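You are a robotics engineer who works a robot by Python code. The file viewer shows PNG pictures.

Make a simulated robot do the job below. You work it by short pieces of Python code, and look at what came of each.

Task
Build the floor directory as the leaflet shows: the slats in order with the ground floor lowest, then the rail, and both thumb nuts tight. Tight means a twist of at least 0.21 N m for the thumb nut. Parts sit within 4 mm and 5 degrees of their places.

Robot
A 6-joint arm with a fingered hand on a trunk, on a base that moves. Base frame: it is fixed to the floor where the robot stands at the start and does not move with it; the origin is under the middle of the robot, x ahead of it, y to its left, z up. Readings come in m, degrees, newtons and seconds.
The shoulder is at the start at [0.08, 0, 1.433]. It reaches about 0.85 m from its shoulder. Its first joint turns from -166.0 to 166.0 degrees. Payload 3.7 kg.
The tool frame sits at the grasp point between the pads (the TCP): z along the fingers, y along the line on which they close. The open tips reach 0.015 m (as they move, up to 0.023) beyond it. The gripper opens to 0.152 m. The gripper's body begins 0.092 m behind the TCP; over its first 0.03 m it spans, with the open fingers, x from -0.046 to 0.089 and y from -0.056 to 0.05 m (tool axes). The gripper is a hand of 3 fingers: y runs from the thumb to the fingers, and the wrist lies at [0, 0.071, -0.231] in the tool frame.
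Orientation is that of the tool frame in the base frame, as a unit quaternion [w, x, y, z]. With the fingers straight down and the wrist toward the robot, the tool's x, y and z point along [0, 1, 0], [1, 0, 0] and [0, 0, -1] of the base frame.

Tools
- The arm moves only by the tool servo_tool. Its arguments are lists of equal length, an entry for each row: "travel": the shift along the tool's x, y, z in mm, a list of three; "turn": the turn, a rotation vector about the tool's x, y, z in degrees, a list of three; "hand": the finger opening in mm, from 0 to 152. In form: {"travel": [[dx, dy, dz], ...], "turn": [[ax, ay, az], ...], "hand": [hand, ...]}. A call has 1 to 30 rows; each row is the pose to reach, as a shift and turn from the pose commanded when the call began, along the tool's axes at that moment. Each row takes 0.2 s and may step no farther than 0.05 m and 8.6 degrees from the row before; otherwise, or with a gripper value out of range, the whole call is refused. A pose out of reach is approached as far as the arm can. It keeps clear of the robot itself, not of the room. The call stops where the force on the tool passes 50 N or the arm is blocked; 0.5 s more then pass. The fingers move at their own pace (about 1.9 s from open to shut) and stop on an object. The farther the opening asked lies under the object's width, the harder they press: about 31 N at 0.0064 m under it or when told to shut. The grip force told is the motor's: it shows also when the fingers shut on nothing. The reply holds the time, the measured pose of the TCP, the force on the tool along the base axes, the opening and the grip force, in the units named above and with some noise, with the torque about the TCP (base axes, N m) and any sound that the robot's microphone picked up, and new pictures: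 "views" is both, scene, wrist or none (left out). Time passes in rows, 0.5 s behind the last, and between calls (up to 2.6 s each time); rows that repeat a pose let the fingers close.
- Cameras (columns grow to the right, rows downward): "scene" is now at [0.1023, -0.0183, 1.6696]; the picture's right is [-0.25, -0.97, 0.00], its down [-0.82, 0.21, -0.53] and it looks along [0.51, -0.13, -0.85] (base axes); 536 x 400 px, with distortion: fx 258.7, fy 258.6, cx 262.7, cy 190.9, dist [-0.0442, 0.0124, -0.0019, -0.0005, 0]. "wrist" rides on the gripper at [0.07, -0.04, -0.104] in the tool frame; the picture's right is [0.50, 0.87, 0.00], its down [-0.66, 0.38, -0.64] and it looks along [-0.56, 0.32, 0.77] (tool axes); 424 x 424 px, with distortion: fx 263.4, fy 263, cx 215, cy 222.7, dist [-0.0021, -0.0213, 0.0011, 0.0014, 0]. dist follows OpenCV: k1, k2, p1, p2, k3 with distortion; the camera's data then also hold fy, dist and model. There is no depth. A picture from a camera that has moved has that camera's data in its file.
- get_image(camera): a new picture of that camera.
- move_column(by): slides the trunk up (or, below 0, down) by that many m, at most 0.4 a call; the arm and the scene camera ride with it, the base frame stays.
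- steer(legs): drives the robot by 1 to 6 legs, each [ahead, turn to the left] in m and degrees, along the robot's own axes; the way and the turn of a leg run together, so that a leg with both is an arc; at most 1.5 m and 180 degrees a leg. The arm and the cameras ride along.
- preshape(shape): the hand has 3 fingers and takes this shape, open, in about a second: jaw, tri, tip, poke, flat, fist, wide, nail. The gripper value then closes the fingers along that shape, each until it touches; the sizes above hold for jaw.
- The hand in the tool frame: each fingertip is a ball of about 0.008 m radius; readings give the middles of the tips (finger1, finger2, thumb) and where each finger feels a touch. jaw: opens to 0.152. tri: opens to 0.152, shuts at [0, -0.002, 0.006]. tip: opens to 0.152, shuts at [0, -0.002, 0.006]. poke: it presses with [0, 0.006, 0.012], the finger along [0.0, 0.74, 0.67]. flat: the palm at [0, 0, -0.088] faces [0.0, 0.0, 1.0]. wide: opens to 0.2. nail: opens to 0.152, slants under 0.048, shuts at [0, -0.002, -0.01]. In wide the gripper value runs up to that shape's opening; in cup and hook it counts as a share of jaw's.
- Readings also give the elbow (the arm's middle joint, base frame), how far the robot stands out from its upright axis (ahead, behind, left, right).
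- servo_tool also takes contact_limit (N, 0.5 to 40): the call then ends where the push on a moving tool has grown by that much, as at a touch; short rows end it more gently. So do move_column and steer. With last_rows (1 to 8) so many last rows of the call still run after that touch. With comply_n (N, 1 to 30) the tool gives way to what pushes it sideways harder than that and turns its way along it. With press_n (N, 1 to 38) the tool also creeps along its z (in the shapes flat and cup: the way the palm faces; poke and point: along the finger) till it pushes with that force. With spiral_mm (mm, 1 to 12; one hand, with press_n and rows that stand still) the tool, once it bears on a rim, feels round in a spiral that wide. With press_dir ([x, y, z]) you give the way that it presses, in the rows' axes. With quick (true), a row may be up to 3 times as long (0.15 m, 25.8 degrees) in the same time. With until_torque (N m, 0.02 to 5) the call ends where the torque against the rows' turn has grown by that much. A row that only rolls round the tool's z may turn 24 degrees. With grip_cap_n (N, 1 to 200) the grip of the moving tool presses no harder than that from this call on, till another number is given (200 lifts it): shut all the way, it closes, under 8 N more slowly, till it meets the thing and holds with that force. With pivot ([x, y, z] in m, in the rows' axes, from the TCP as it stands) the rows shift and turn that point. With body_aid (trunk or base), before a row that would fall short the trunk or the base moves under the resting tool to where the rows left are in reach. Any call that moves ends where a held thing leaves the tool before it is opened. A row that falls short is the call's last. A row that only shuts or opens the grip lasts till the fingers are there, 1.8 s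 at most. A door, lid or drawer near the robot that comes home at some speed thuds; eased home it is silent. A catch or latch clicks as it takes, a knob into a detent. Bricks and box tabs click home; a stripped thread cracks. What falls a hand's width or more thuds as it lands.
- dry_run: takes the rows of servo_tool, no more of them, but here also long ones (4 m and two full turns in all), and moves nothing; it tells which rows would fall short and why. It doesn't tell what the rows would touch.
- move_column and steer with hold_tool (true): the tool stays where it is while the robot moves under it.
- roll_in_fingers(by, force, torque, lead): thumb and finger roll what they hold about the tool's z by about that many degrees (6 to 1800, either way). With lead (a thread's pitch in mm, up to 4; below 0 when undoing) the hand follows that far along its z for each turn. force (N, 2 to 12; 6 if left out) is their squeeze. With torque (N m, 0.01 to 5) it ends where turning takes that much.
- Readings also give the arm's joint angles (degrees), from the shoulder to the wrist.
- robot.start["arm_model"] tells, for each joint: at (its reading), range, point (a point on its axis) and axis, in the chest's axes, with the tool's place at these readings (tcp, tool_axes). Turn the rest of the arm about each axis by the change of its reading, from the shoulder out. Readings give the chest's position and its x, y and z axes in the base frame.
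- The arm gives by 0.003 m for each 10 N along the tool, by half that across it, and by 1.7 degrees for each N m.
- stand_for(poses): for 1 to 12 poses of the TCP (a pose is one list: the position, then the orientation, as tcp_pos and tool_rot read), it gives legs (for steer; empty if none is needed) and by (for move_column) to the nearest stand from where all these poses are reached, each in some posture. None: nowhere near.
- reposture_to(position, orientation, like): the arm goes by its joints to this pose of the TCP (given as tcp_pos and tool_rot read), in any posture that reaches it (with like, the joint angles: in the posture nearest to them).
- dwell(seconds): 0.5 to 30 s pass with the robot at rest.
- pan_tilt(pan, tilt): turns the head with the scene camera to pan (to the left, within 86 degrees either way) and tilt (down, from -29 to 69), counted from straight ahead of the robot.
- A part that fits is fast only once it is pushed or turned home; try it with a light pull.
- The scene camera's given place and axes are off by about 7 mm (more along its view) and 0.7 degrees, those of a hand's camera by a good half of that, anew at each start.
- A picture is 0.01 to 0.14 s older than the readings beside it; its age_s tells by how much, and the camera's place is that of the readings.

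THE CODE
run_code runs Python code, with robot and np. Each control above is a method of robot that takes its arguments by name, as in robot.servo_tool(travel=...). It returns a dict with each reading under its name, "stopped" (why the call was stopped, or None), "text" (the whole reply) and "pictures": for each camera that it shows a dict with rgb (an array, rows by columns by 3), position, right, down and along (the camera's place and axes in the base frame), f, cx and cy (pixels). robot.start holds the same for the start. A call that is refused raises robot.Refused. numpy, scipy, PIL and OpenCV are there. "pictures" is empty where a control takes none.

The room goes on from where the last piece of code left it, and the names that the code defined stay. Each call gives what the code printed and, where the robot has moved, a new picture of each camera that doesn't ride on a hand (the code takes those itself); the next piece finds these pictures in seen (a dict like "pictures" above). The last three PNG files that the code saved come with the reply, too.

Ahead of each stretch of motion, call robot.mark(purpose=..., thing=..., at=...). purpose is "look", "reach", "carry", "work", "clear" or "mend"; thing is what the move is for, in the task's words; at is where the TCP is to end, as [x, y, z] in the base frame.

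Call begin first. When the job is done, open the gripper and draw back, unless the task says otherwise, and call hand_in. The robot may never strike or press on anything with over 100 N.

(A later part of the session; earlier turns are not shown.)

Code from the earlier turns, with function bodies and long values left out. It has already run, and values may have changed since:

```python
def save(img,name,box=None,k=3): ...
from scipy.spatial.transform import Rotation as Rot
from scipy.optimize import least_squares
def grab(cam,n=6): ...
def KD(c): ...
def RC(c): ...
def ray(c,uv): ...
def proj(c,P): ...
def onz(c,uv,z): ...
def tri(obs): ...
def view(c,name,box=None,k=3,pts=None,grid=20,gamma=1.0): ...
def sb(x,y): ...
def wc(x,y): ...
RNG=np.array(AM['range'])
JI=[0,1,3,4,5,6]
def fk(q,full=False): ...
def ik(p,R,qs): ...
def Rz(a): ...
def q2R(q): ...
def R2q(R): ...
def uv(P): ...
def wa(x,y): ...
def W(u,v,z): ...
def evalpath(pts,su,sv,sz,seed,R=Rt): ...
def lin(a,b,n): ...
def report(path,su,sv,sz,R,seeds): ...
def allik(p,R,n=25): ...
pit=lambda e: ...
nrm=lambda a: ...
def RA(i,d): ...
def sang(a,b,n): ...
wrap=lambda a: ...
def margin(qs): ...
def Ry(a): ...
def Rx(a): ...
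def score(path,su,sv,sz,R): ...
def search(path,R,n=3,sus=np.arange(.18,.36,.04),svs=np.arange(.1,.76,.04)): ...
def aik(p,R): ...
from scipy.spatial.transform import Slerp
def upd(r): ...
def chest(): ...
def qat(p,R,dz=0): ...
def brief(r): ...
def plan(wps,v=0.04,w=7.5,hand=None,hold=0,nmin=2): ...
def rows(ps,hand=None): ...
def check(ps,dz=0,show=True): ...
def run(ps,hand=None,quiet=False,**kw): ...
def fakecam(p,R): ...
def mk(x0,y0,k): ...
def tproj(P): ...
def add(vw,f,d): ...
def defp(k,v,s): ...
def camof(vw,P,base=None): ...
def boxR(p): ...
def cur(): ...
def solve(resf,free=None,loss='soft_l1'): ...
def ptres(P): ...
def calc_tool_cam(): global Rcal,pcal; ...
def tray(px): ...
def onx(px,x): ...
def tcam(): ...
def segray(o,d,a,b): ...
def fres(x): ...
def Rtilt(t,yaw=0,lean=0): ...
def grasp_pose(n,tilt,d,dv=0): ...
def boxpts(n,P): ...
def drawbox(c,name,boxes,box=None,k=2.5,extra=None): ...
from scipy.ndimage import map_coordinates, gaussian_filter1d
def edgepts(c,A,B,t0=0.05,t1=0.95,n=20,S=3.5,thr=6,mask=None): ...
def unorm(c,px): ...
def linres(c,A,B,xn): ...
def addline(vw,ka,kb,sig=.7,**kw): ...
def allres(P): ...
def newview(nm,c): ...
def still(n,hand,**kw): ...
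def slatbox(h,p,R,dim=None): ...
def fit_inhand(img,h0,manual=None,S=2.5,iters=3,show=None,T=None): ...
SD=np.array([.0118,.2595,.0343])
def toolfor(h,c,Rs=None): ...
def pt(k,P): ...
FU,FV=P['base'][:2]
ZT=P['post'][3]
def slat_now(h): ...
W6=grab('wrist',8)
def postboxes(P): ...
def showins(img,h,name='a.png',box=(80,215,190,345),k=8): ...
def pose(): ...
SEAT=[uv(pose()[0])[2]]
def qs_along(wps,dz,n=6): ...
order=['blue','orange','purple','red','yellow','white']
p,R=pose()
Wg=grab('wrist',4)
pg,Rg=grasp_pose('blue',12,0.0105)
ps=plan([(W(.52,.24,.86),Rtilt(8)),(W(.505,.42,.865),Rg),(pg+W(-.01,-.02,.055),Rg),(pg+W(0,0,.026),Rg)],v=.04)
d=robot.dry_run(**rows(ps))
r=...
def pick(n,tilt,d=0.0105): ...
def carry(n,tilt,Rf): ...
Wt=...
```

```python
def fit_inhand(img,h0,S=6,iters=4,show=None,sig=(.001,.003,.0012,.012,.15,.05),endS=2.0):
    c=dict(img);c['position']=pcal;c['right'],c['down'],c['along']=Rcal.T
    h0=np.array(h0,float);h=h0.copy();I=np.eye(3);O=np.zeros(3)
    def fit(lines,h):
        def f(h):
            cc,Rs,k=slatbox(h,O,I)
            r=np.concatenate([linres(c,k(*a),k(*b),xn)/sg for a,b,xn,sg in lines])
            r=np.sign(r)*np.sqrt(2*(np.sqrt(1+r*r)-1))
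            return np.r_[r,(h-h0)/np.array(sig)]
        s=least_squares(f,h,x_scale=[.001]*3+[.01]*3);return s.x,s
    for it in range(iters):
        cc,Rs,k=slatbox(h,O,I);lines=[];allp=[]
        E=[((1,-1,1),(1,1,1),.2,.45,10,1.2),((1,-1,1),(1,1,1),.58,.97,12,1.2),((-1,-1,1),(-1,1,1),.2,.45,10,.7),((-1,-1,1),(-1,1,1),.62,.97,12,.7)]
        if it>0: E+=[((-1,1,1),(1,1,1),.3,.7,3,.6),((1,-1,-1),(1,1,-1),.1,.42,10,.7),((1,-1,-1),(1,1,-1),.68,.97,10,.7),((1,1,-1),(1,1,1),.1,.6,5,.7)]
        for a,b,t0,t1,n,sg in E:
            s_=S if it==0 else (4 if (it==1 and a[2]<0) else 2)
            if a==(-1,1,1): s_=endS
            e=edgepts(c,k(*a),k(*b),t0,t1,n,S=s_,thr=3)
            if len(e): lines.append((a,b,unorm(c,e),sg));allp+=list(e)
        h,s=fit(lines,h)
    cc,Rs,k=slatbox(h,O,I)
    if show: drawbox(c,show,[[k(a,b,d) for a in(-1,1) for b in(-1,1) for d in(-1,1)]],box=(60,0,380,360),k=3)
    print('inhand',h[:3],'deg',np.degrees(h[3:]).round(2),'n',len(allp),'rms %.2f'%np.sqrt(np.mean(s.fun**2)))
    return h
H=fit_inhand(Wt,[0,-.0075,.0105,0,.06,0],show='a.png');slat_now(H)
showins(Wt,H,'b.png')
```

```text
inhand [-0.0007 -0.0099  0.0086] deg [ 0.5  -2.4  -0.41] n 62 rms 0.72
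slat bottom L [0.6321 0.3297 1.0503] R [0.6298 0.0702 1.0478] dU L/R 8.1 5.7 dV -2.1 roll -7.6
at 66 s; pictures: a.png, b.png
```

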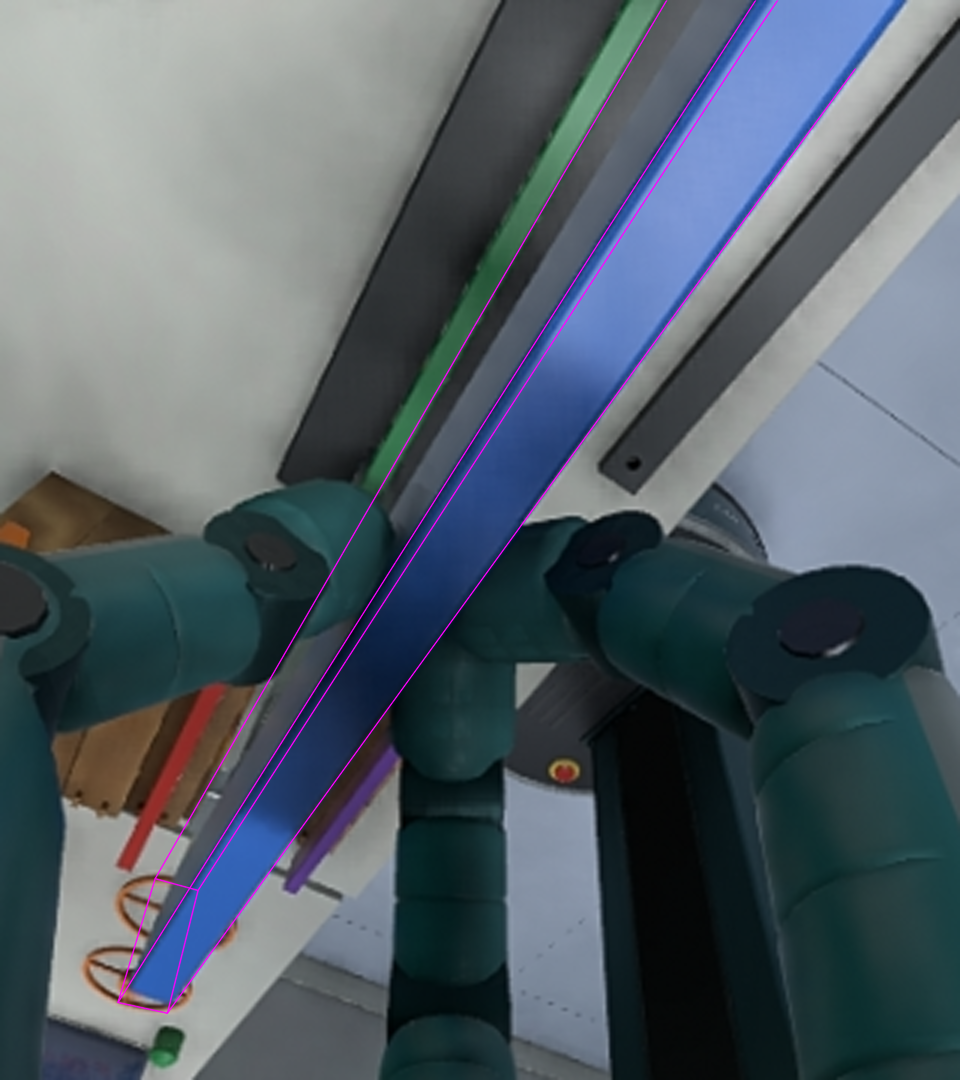

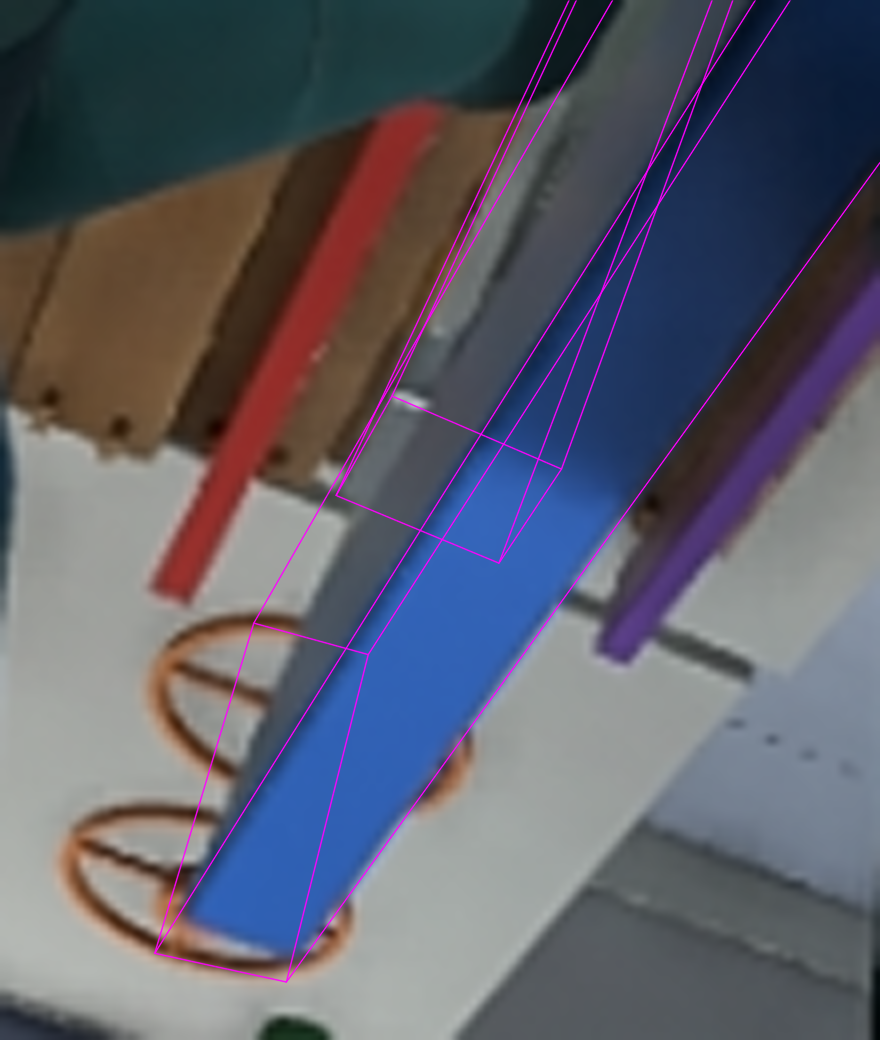

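```python
def fit_inhand(img,h0,S=6,iters=4,show=None,sig=(.001,.002,.0015,.015,.1,.05)):
    c=dict(img);c['position']=pcal;c['right'],c['down'],c['along']=Rcal.T
    h0=np.array(h0,float);h=h0.copy();I=np.eye(3);O=np.zeros(3);im=img['rgb'].astype(float)
    samp=lambda q:np.stack([map_coordinates(im[...,j],[q[:,1],q[:,0]],order=1,mode='nearest') for j in range(3)],1)
    def fit(lines,h,sg_):
        def f(h):
            cc,Rs,k=slatbox(h,O,I)
            r=np.concatenate([linres(c,k(*a),k(*b),xn)/sg for a,b,xn,sg in lines])
            r=np.sign(r)*np.sqrt(2*(np.sqrt(1+r*r)-1))
            return np.r_[r,(h-h0)/sg_]
        s=least_squares(f,h,x_scale=[.001]*3+[.01]*3);return s.x,s
    for it in range(iters):
        cc,Rs,k=slatbox(h,O,I);lines=[];allp=[]
        E=[((1,-1,1),(1,1,1),.2,.45,10,1.2),((1,-1,1),(1,1,1),.58,.93,12,1.2),((-1,-1,1),(-1,1,1),.2,.45,10,.7),((-1,-1,1),(-1,1,1),.62,.93,12,.7)]
        if it>0:
            E+=[((1,-1,-1),(1,1,-1),.1,.42,10,.7),((1,-1,-1),(1,1,-1),.68,.97,10,.7),((1,1,-1),(1,1,1),.1,.6,5,.7)]
            e=[]
            for a in(-.4,0,.4):
                q=proj(c,[k(a,t,1) for t in np.linspace(.8,1.25,180)]);col=samp(q);ref=col[:25].mean(0);d=np.linalg.norm(col-ref,axis=1)
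                j=np.argmax(d>45)
                if j>0:
                    hi=d[j:j+18].max();j2=np.argmax(d>hi/2);e.append(q[j2])
            if e: lines.append(((-1,1,1),(1,1,1),unorm(c,e),.5))
        for a,b,t0,t1,n,sg in E:
            s_=S if it==0 else (5 if (it==1 and a[2]<0) else 2)
            e=edgepts(c,k(*a),k(*b),t0,t1,n,S=s_,thr=3)
            if len(e): lines.append((a,b,unorm(c,e),sg));allp+=list(e)
        sg_=np.array(sig)
        if it==0: sg_[4]=.003;sg_[3]=.003
        h,s=fit(lines,h,sg_)
    cc,Rs,k=slatbox(h,O,I)
    if show: drawbox(c,show,[[k(a,b,d) for a in(-1,1) for b in(-1,1) for d in(-1,1)]],box=(60,0,380,360),k=3)
    print('inhand',h[:3],'deg',np.degrees(h[3:]).round(2),'n',len(allp),'rms %.2f'%np.sqrt(np.mean(s.fun**2)))
    return h
_=fit_inhand(W6,[0,-.0075,.0105,0,.07,0])
H=fit_inhand(Wt,[0,-.0075,.0105,0,.06,0],show='a.png');slat_now(H)
showins(Wt,H,'b.png')
```

```text
inhand [-0.0001 -0.0078  0.0101] deg [0.1  3.8  0.19] n 64 rms 0.61
inhand [-0.0002 -0.0075  0.0109] deg [ 0.55  3.55 -0.41] n 64 rms 0.62
slat bottom L [0.6282 0.3292 1.0477] R [0.6257 0.0697 1.0451] dU L/R 4.1 1.7 dV -2.7 roll -1.6
at 66 s; pictures: a.png, b.png
```

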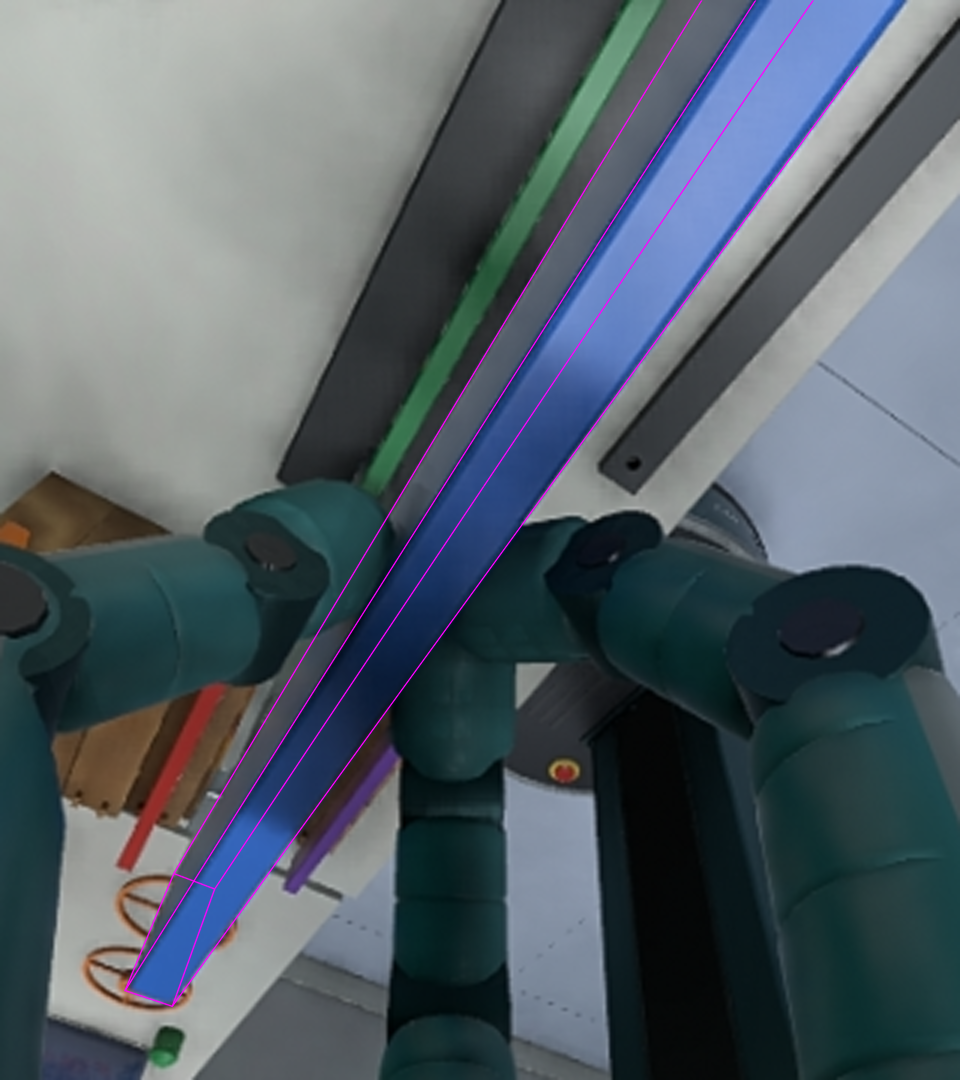

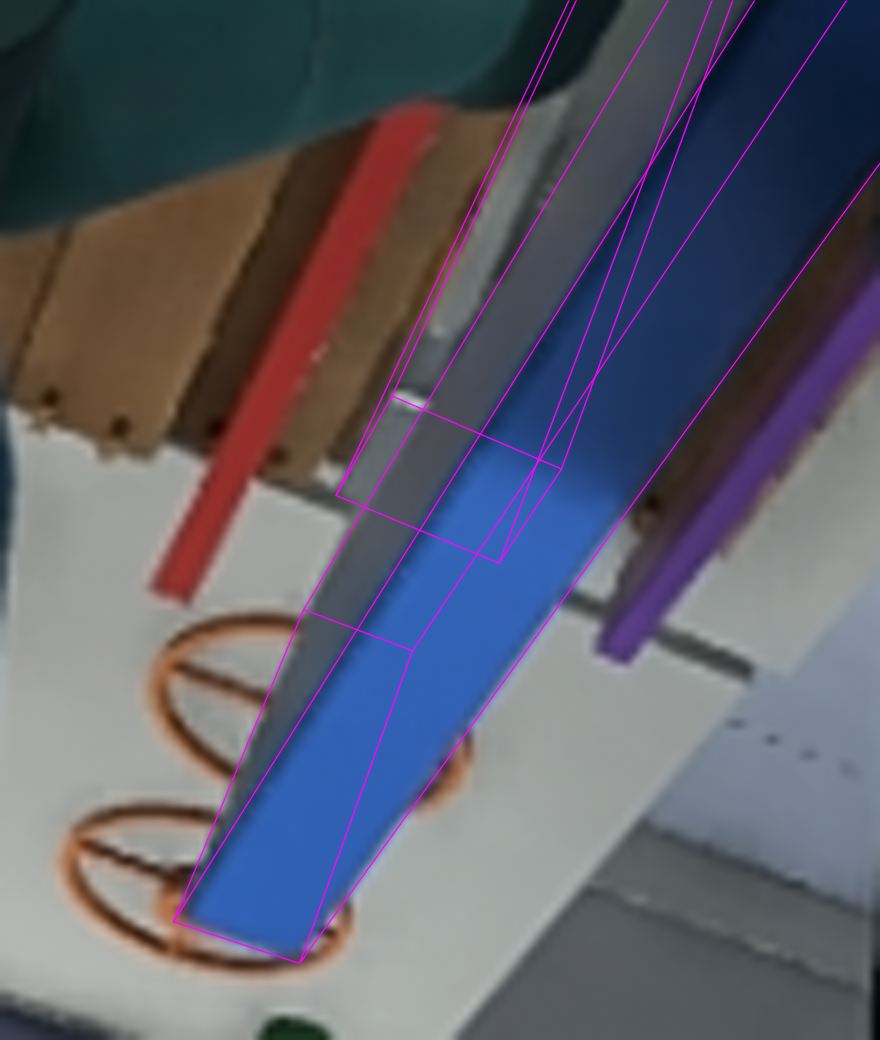

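```python
def enter(H,depth=.04,lim=3):
    p0,R0=pose();z0=uv(slatbox(H,p0,R0)[0])[2]
    p,R=toolfor(H,[FU,FV,z0]);sl=Slerp([0,1],Rot.from_matrix([R0,R]))
    ps=[(p0+(p-p0)*t+W(0,0,-d),sl(t).as_matrix()) for t,d in((.4,.003),(.8,.007),(1,.012))]
    tot=z0-(ZT+.017-depth)
    ps+=[(p+W(0,0,-d),R) for d in np.linspace(.017,tot,int((tot-.017)/.0048)+2)]
    check(ps);r=run(ps,contact_limit=lim);slat_now(H);return r['stopped'] is None
def seat(H,zb):
    p0,R0=pose();z0=uv(slatbox(H,p0,R0)[0])[2];zt_=zb+.017
    p,R=toolfor(H,[FU,FV,zt_+.012])
    if z0>zt_+.03:
        ps=plan([(p,R)],v=.018)
        if not check(ps): return False
        r=run(ps,quiet=True)
        if r['stopped']: brief(r);return False
    z1=uv(slatbox(H,*pose())[0])[2];p,R=toolfor(H,[FU,FV,z1])
    ps=[(p+W(0,0,-d),R) for d in np.arange(.003,z1-zt_+.009,.003)]
    r=run(ps,contact_limit=5);c=slat_now(H);print('expected bottom',zb);return r['stopped'] is not None
if enter(H):
    Wt=grab('wrist',4);showins(Wt,H,'a.png',box=(60,215,190,400),k=5)
    Hn=fit_inhand(Wt,H,S=3)
    if abs(Hn[3]-H[3])<.02 and abs(Hn[5]-H[5])<.02:
        seat(H,.761+.0345)
        Wt=grab('wrist',4);view(Wt,'b.png',None,2)
```

```text
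n 16 margin [108.2  59.7  61.7 126.1  15.2  35.6] maxstep 0.6 end [ 55.5  57.4  63.7  36.4 -94.2 131.6]
t 70.3 uv [0.6124 0.2023 0.9985] rot [-0.38 -3.57  0.84] F [ 1.8 -0.1 -0.8] M [-0.03  0.03  0.  ] w 0.0237 ff 18.4 q [ 55.8  57.3  63.9  36.8 -94.7 131.2] sz 1.2763 stop None
    fingertips: [[0.0068, 0.0046, -0.0002], [-0.0064, 0.0045, 0.0015], [0.0002, -0.0198, 0.0047]]
    touch: [[0.0042, -0.0009, 0.0039], [-0.0041, -0.0012, 0.004], [-0.0001, -0.0139, 0.0058]]
    joints allow a turn about the tool's z of: [40.0, -40.0]
slat bottom L [0.6212 0.3316 0.9713] R [0.6228 0.0721 0.9707] dU L/R -2.9 -1.2 dV -0.2 roll 0.1
inhand [-0.0002 -0.0074  0.0118] deg [ 1.09  2.68 -1.  ] n 65 rms 0.60
n 11 margin [108.3  67.5  39.7 125.2  21.5  41.5] maxstep 3.6 end [ 55.5  50.5  41.7  38.8 -71.  113.9]
t 74.8 uv [0.6151 0.2016 0.8237] rot [-0.76 -3.74  0.33] F [-0.5  0.6  0. ] M [-0.05 -0.02  0.03] w 0.0241 ff 17.5 q [ 55.6  50.6  39.   39.6 -69.  112. ] sz 1.2756 stop stopped in row 7: the force on the tool changed by as much as was asked; the commanded pose now lies on the row's line, as far along as the tool got
    fingertips: [[0.0061, 0.0041, 0.0005], [-0.0066, 0.0037, 0.0001], [0.0002, -0.0198, 0.0047]]
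    touch: [-, [-0.0041, -0.0012, 0.0036], [-0.0004, -0.0148, 0.0047]]
    joints allow a turn about the tool's z of: [40.0, -10.0]
    stopped in row 7: the force on the tool changed by as much as was asked; the commanded pose now lies on the row's line, as far along as the tool got
slat bottom L [0.6258 0.3325 0.796 ] R [0.6249 0.073  0.796 ] dU L/R 1.8 0.8 dV 0.8 roll -0.2
expected bottom 0.7955
at 75 s; pictures: scene, a.png, b.png
```

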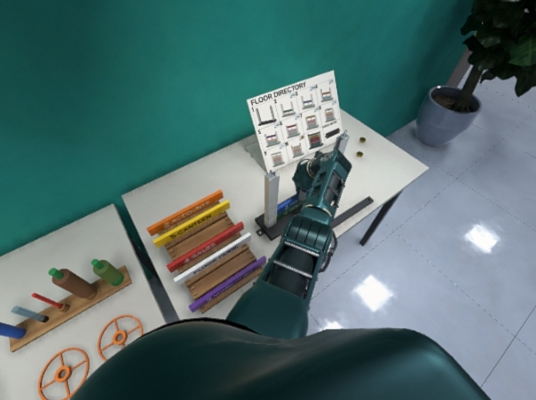

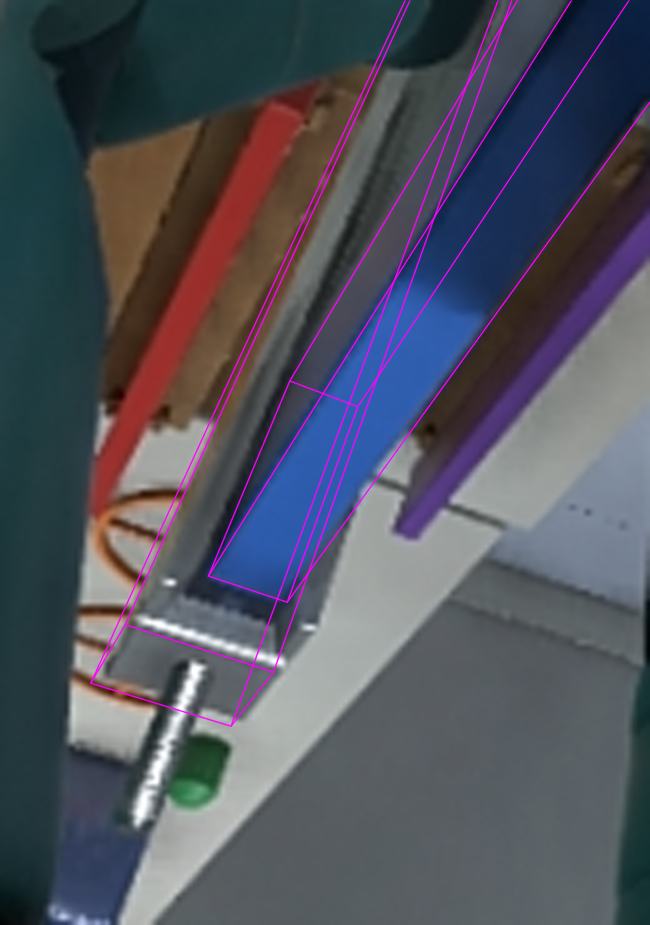

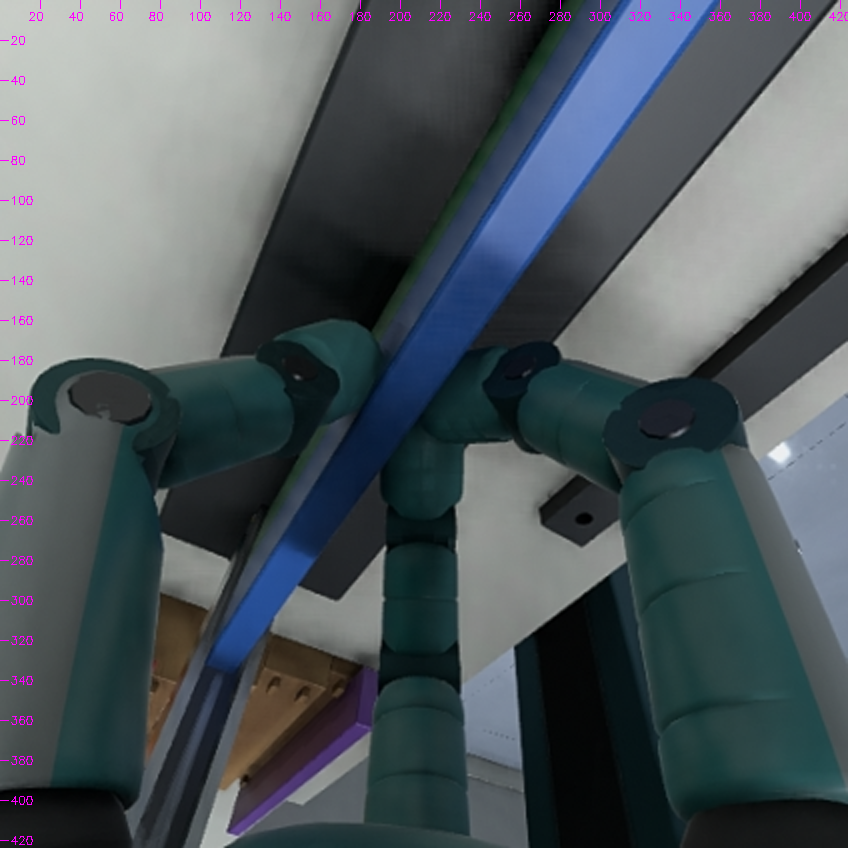

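```python
def release(n,up):
    p,R=pose();SEAT.append(uv(p)[2])
    robot.mark(purpose='clear',thing=n+' slat',at=list(p+W(0,0,.012+up)))
    r=run([(p,R),(p,R),(p+W(0,0,.004),R),(p+W(0,0,.012),R)],hand=[33]*4,quiet=True)
    if up: r=upd(robot.move_column(by=up))
    brief(r)
def goto_slat(n,tilt,how):
    pg,Rg=grasp_pose(n,tilt,0.0105);g=uv(pg);p0,R0=pose();a=uv(p0)
    robot.mark(purpose='reach',thing=n+' slat',at=list(pg))
    pre=(pg+W(0,0,.026),Rg)
    if how=='over':
        w=[(W(.622,.203,max(a[2]+.03,.99)),R0)] if a[2]<1.0 else []
        w+=[(W(.645,.225,1.055),Rg),(W(.675,.33,1.068),Rg),(W(max(.68,g[0]-.03),.47,1.04),Rg),(W(g[0]+max(0,.67-g[0])*.5,.55,g[2]+.10),Rg),pre]
    else:
        w=[(p0+W(-.01,0,.012),R0),(W(.52,.24,a[2]+.015),Rtilt(8)),(W(.505,.42,max(.865,g[2]+.07)),Rtilt(8)),(pg+W(-.01,-.02,.06),Rg),pre]
    ps=plan(w,v=.04)
    if not check(ps): return False
    r=run(ps);print('settled',uv(pose()[0])-uv(pre[0]))
    Wt=grab('wrist',4);P=cur()
    drawbox(camof(None,P,Wt),'a.png',[boxpts(n,P)],k=2)
    return r['stopped'] is None
release('blue',.035)
goto_slat('orange',4,'over')
```

```text
t 77.8 uv [0.6158 0.2018 0.8689] rot [-0.56 -3.86  0.33] F [-0.1  0.3  0.3] M [ 0.03 -0.01  0.02] w 0.0333 ff 0.0 q [ 55.6  50.4  42.   39.  -71.1 113.9] sz 1.3105 stop None
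    fingertips: [[0.0203, 0.0123, 0.006], [-0.0207, 0.0121, 0.0063], [0.0007, -0.0255, 0.0059]]
n 18 margin [108.5  66.4  45.1 126.1  11.2   5.1] maxstep 9.3 end [ 11.   28.   86.9  10.9 -72.3 165.7]
t 82.0 uv [0.7649 0.5603 0.8795] rot [ 0.1  -3.46  0.27] F [ 0.1 -0.3  0.2] M [-0.02  0.06  0.03] w 0.0333 ff 0.0 q [ 11.3  28.   87.2  11.1 -73.1 165.3] sz 1.3105 stop None
    fingertips: [[0.0203, 0.0123, 0.006], [-0.0207, 0.0121, 0.0063], [0.0007, -0.0255, 0.0059]]
    joints allow a turn about the tool's z of: [0.0, -110.0]
settled [-0.0024 -0.0002  0.0012]
at 82 s; pictures: scene, a.png
```

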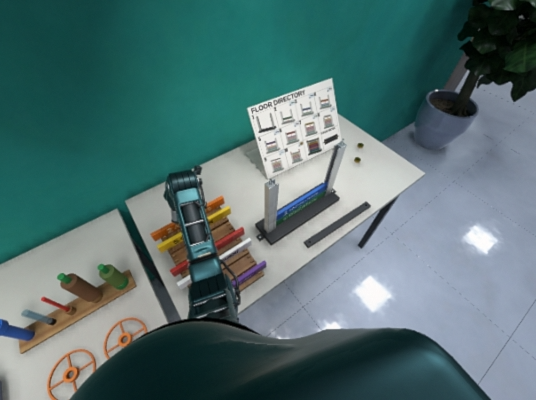

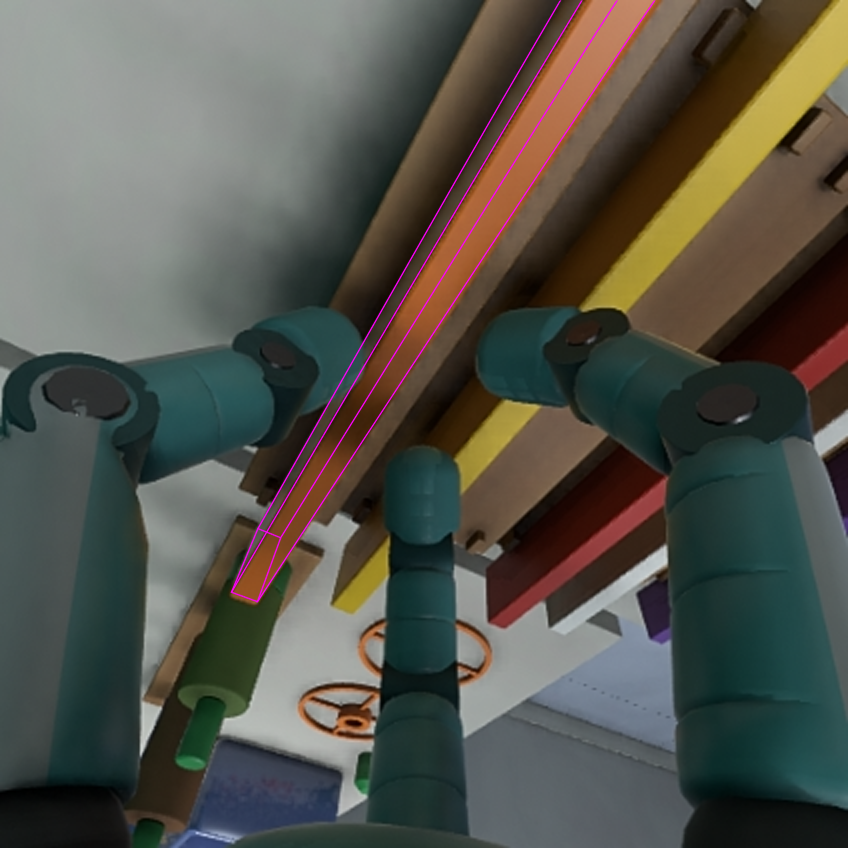

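```python
def fetch(n,tilt):
    global H,Wt
    if not pick(n,tilt): return False
    if not carry(n,tilt,Rtilt(2.5)): return False
    Wt=grab('wrist',8)
    H=fit_inhand(Wt,[0,-.0075,.0108,0,.03,0],show='a.png');slat_now(H);showins(Wt,H,'b.png',k=6)
    return True
fetch('orange',4)
```

```text
t 85.5 uv [0.7665 0.5593 0.853 ] rot [-0.15 -3.85  0.33] F [-0.7  0.6 -0.1] M [ 0.02  0.02 -0.01] w 0.0205 ff 17.9 q [ 11.2  27.   83.   11.4 -67.7 164.2] sz 1.3105 stop None
    mean force: [-0.08, -0.06, -0.19]
    fingertips: [[0.0071, 0.0043, 0.0002], [-0.0069, 0.004, 0.0017], [-0.0002, -0.0184, 0.0064]]
    touch: [[0.0059, -0.0007, 0.0064], [-0.0062, -0.0011, 0.0059], [0.0003, -0.0134, 0.0058]]
    joints allow a turn about the tool's z of: [0.0, -120.0]
n 16 margin [108.7  62.1  50.9 128.1  11.5   4.7] maxstep 7.6 end [ 55.3  61.9  62.7  35.9 -97.7 134.4]
t 89.3 uv [0.6152 0.199  1.0729] rot [ 0.18 -2.7  -0.14] F [ 0.   0.1 -1.6] M [-0.04  0.01  0.01] w 0.0204 ff 17.9 q [ 55.6  62.1  62.3  36.2 -97.6 134.3] sz 1.3105 stop None
    fingertips: [[0.0071, 0.0043, 0.0002], [-0.0069, 0.004, 0.0017], [-0.0002, -0.0184, 0.0064]]
    touch: [[0.006, -0.0015, 0.0052], [-0.0054, -0.0005, 0.0048], [-0.0006, -0.0145, 0.0053]]
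    joints allow a turn about the tool's z of: [40.0, -40.0]
inhand [-0.0006 -0.0075  0.0109] deg [ 0.54  2.56 -0.16] n 64 rms 0.50
slat bottom L [0.6251 0.3302 1.0466] R [0.6232 0.0707 1.0438] dU L/R 1.0 -0.8 dV -1.7 roll -0.1
at 89 s; pictures: scene, a.png, b.png
```

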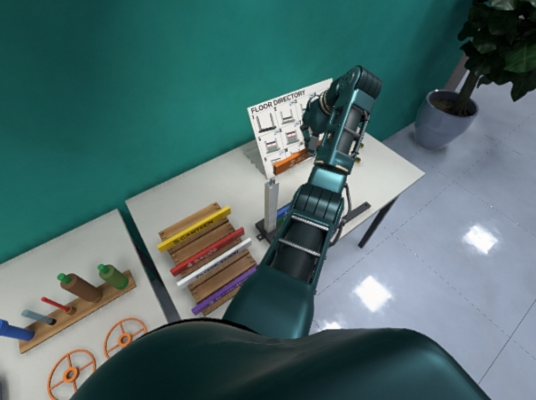

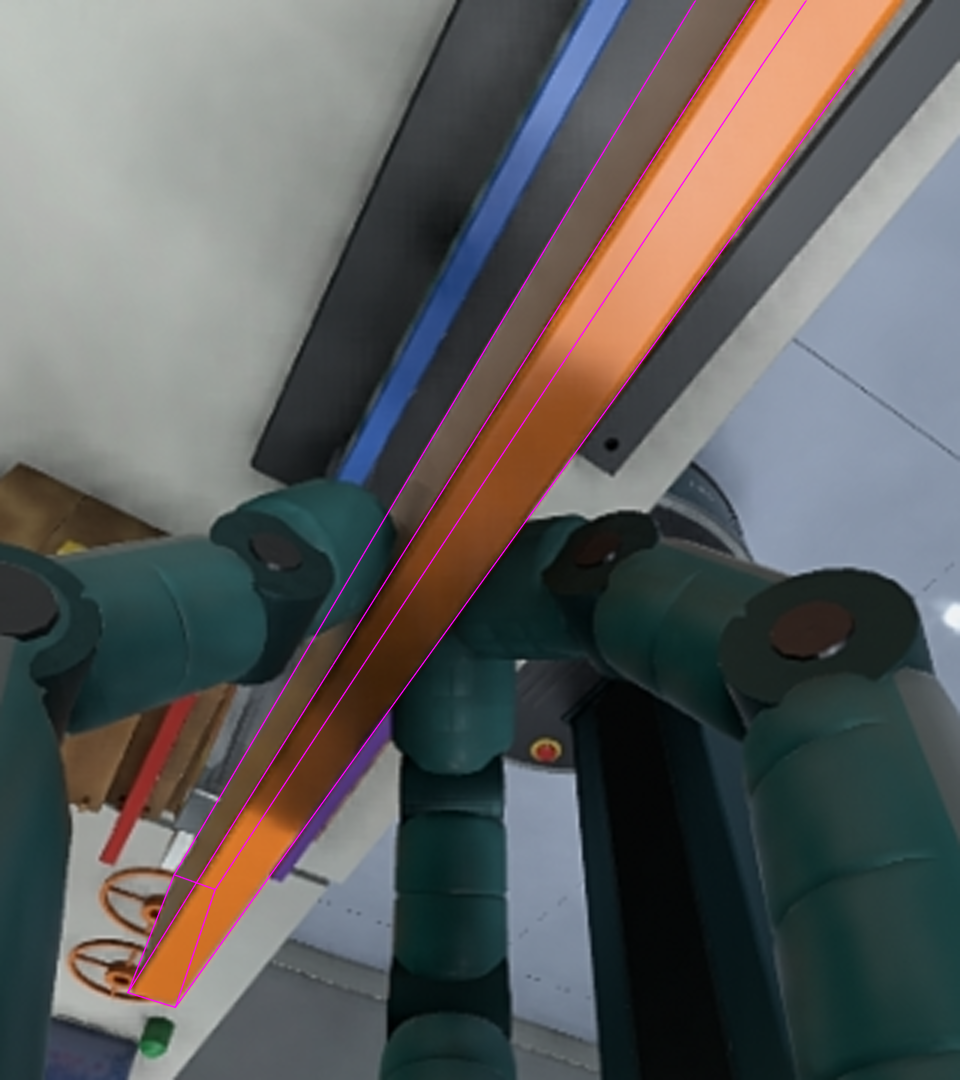

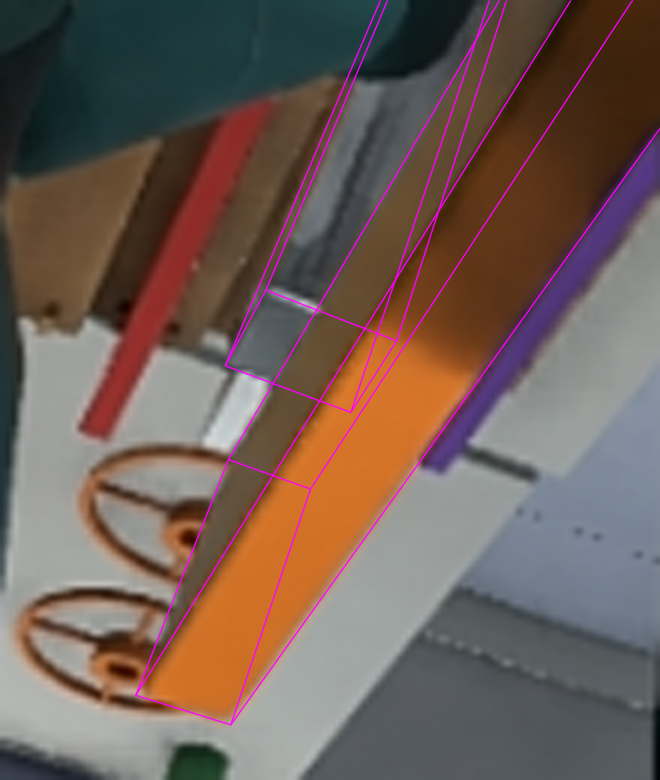

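```python
POSTV=[]
def place(k):
    global Wt
    if not enter(H): return False
    Wt=grab('wrist',8);POSTV.append(Wt);showins(Wt,H,'b.png',box=(60,215,190,400),k=4)
    Hn=fit_inhand(Wt,H,S=3)
    if abs(Hn[3]-H[3])>.025 or abs(Hn[5]-H[5])>.025: return False
    zb=.761+.035*k
    ok=seat(H,zb)
    z=uv(slatbox(H,*pose())[0])[2]-SD[2]/2
    return ok and abs(z-zb)<.003
if place(2):
    release('orange',.035)
    goto_slat('purple',4,'front')
```

```text
n 16 margin [108.7  62.5  59.1 128.1  17.6  37.8] maxstep 0.6 end [ 55.2  55.2  61.1  35.4 -90.6 129.1]
t 92.0 uv [0.6146 0.2015 1.034 ] rot [-0.24 -2.29  0.27] F [-0.9 -1.7 -0.5] M [ 0.02 -0.01 -0.05] w 0.0201 ff 18.2 q [ 55.3  58.   62.4  35.6 -94.4 131.5] sz 1.3105 stop stopped in row 11: the force on the tool changed by as much as was asked; the commanded pose now lies on the row's line, as far along as the tool got
    fingertips: [[0.0071, 0.0043, 0.0002], [-0.0064, 0.0045, 0.0014], [-0.0002, -0.0184, 0.0064]]
    touch: [[0.0052, -0.0006, 0.0046], [-0.0046, -0.0004, 0.0053], [-0.0008, -0.0143, 0.0047]]
    joints allow a turn about the tool's z of: [40.0, -40.0]
    stopped in row 11: the force on the tool changed by as much as was asked; the commanded pose now lies on the row's line, as far along as the tool got
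slat bottom L [0.6234 0.3309 1.0059] R [0.6236 0.0714 1.0044] dU L/R -0.7 -0.5 dV -0.9 roll 0.2
at 92 s; pictures: scene
```

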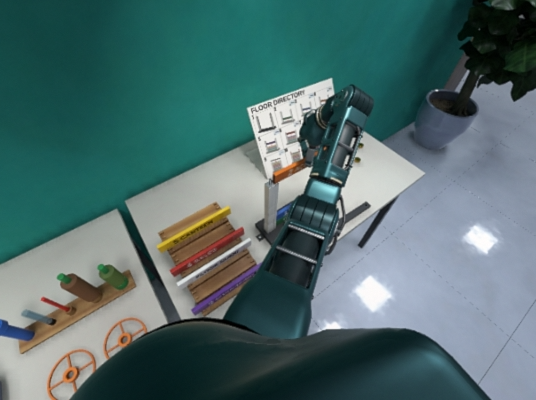

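```python
Wt=grab('wrist',8);Hn=fit_inhand(Wt,H,S=3);slat_now(Hn);showins(Wt,Hn,'a.png',box=(70,250,170,370),k=8);view(Wt,'b.png',(70,250,170,370),8,grid=10)
```

```text
inhand [-0.0014 -0.0077  0.0106] deg [ 3.31  2.42 -0.48] n 63 rms 0.74
slat bottom L [0.6242 0.3324 1.0125] R [0.6232 0.0732 0.9984] dU L/R 0.2 -0.8 dV -0.1 roll 0.0
at 92 s; pictures: a.png, b.png
```

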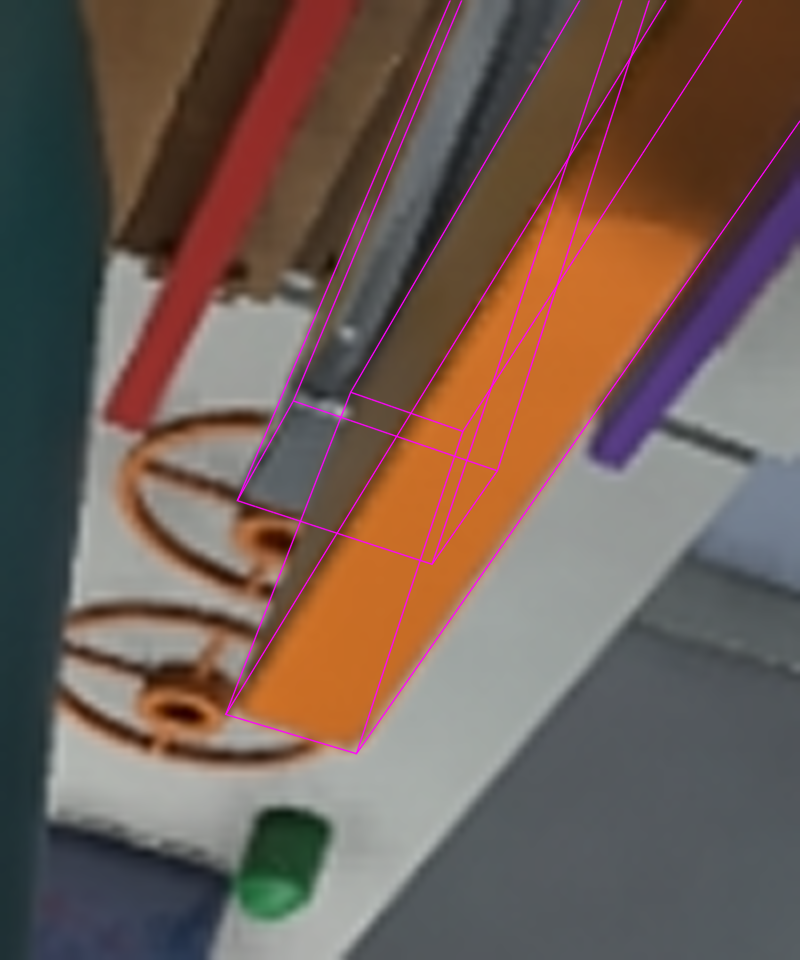

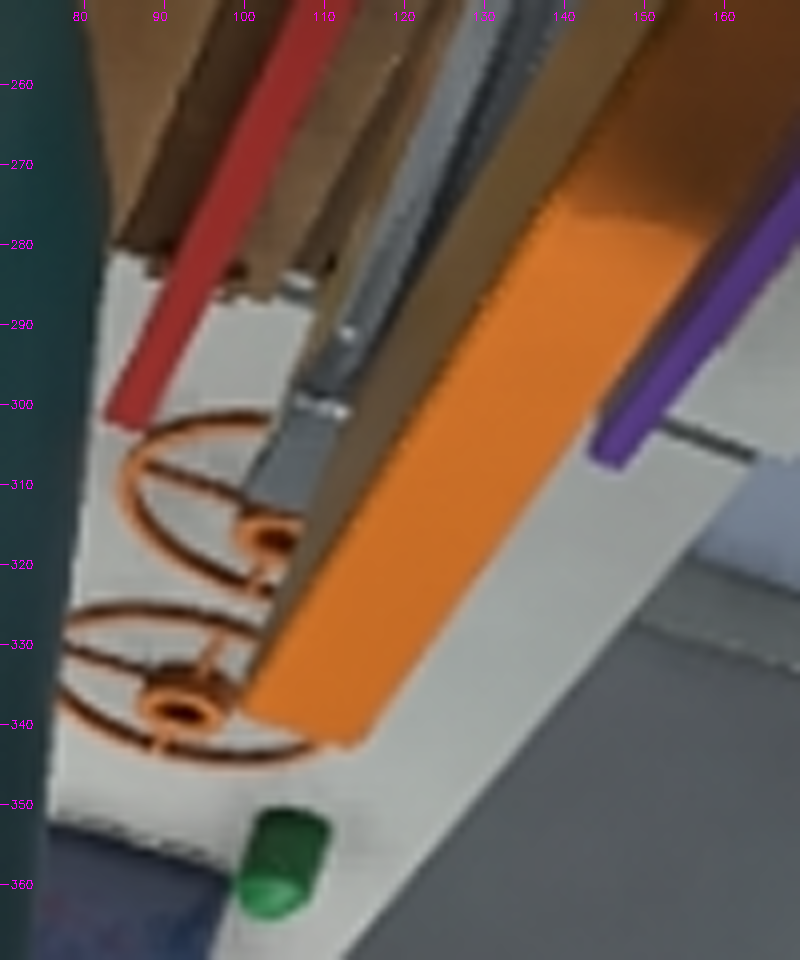

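```python
robot.mark(purpose='mend',thing='orange slat',at=list(W(.616,.1995,1.02)))
FV=0.2004
H=Hn.copy()
p0,R0=pose();c0=uv(slatbox(H,p0,R0)[0]);print(c0)
p1,R1=toolfor(H,[FU,FV-.0005,c0[2]-.007]);sl=Slerp([0,1],Rot.from_matrix([R0,R1]))
sh=W(0,uv(p1)[1]-uv(p0)[1],0);print(uv(p1)-uv(p0))
pa=p0+W(0,-.002,.001)
ps=[(pa,R0)]*2+[(pa+(p1-pa)*t,sl(t).as_matrix()) for t in(.2,.4,.6,.8,1)]+[(p1+W(0,0,-d),R1) for d in(.004,.008,.012)]
check(ps);r=run(ps,contact_limit=4)
Wt=grab('wrist',8);Hn=fit_inhand(Wt,H,S=3);slat_now(Hn);showins(Wt,Hn,'a.png',box=(60,250,170,400),k=6)
```

```text
[0.6237 0.2019 1.0226]
[ 0.0003 -0.0014 -0.0069]
n 10 margin [108.7  65.5  59.3 128.5  21.1  40.8] maxstep 0.9 end [ 54.6  54.6  65.2  33.8 -91.9 129.4]
t 94.4 uv [0.6172 0.2003 1.0153] rot [-3.55 -2.36  0.75] F [-0.5  0.9 -0.5] M [ 0.01  0.   -0.02] w 0.02 ff 17.5 q [ 54.6  54.6  65.5  33.9 -92.2 129.2] sz 1.3105 stop None
    fingertips: [[0.0063, 0.0037, 0.0015], [-0.0064, 0.0045, 0.0014], [-0.0002, -0.0184, 0.0064]]
    touch: [[0.005, -0.0009, 0.0048], [-0.0039, -0.0007, 0.0044], [-0.0007, -0.0131, 0.0062]]
    joints allow a turn about the tool's z of: [40.0, -50.0]
inhand [-0.0012 -0.0074  0.0121] deg [ 2.05  2.02 -0.89] n 66 rms 0.60
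slat bottom L [0.6252 0.3294 0.9824] R [0.6239 0.07   0.9888] dU L/R 1.2 -0.2 dV -0.3 roll -0.3
at 94 s; pictures: scene, a.png
```

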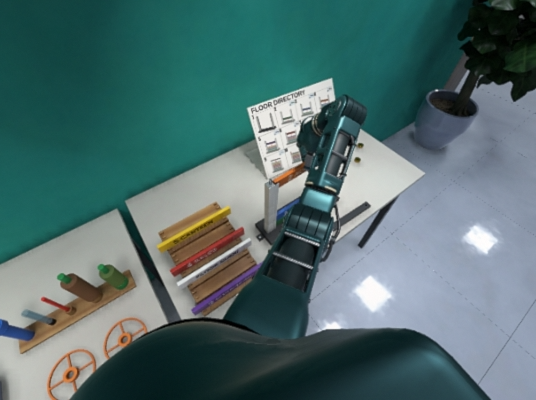

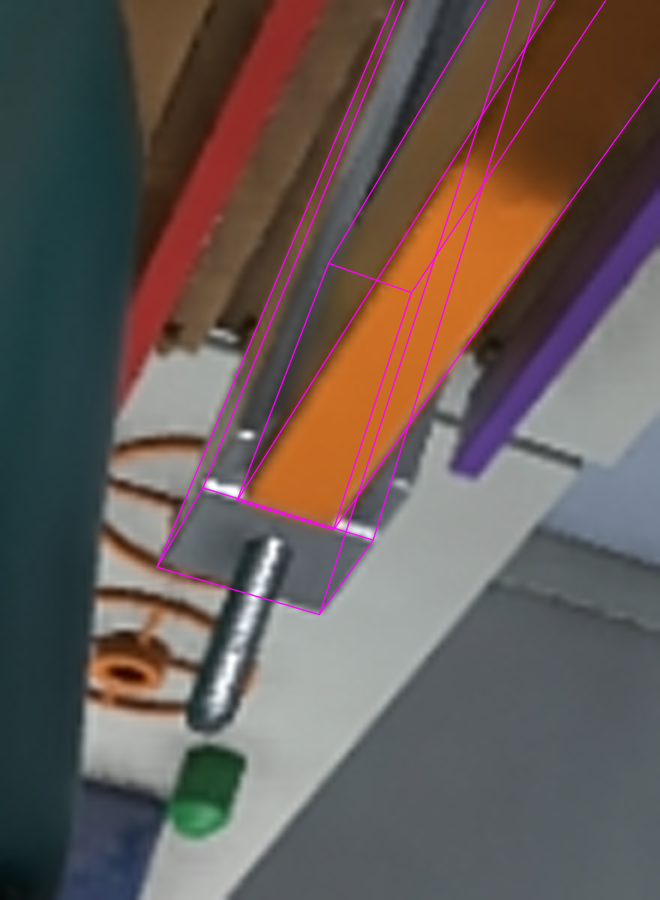

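```python
POSTV.append(Wt);H=Hn.copy()
robot.mark(purpose='carry',thing='orange slat',at=list(W(.617,.2,.86)))
zb=.761+.035*2
ok=seat(H,zb);z=uv(slatbox(H,*pose())[0])[2]-SD[2]/2
view(grab('wrist',3),'b.png',None,2)
if ok and abs(z-zb)<.003:
    release('orange',.035)
    goto_slat('purple',4,'front')
```

```text
n 10 margin [109.2  69.8  40.6 127.5  23.9  43.3] maxstep 3.7 end [ 54.8  50.5  42.6  36.5 -71.3 114.3]
t 98.4 uv [0.6154 0.2001 0.8608] rot [-1.83 -2.23  1.1 ] F [-0.7  0.3  1. ] M [ 0.    0.01 -0.02] w 0.0201 ff 18.3 q [ 54.9  51.4  38.4  37.5 -69.  112.1] sz 1.3096 stop stopped in row 6: the force on the tool changed by as much as was asked; the commanded pose now lies on the row's line, as far along as the tool got
    fingertips: [[0.0063, 0.0037, 0.0015], [-0.0063, 0.0048, 0.0021], [-0.0002, -0.0184, 0.0064]]
    touch: [[0.0053, -0.0014, 0.0044], [-0.0048, -0.0002, 0.0038], [0.0005, -0.0146, 0.0062]]
    joints allow a turn about the tool's z of: [40.0, -10.0]
    stopped in row 6: the force on the tool changed by as much as was asked; the commanded pose now lies on the row's line, as far along as the tool got
slat bottom L [0.6246 0.3302 0.8329] R [0.6245 0.0707 0.8317] dU L/R 0.5 0.5 dV -0.0 roll -0.0
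expected bottom 0.831
t 101.6 uv [0.6166 0.1998 0.9083] rot [-1.83 -2.23  1.1 ] F [ 0.2 -0.4  0.5] M [ 0.    0.02 -0.01] w 0.0328 ff 0.1 q [ 54.9  50.7  43.   36.7 -72.1 114.6] sz 1.3423 stop None
    fingertips: [[0.0214, 0.013, 0.0064], [-0.0215, 0.012, 0.0063], [-0.0001, -0.025, 0.0056]]
n 14 margin [ 98.7  51.7  22.6 119.9  22.1  27.5] maxstep 12.2 end [ 29.4 -14.3 118.3  24.6 -67.1 144.5]
t 104.8 uv [0.5135 0.5625 0.8071] rot [ 0.2  -3.94 -0.08] F [ 0.   0.7 -0.7] M [-0.02  0.05  0.02] w 0.0328 ff 0.1 q [ 29.5 -14.9 118.7  24.6 -67.  144.4] sz 1.3423 stop None
    fingertips: [[0.0214, 0.013, 0.0064], [-0.0215, 0.012, 0.0063], [-0.0001, -0.025, 0.0056]]
    joints allow a turn about the tool's z of: [20.0, -70.0]
settled [-0.0025 -0.0002  0.0015]
at 105 s; pictures: scene, b.png, a.png
```

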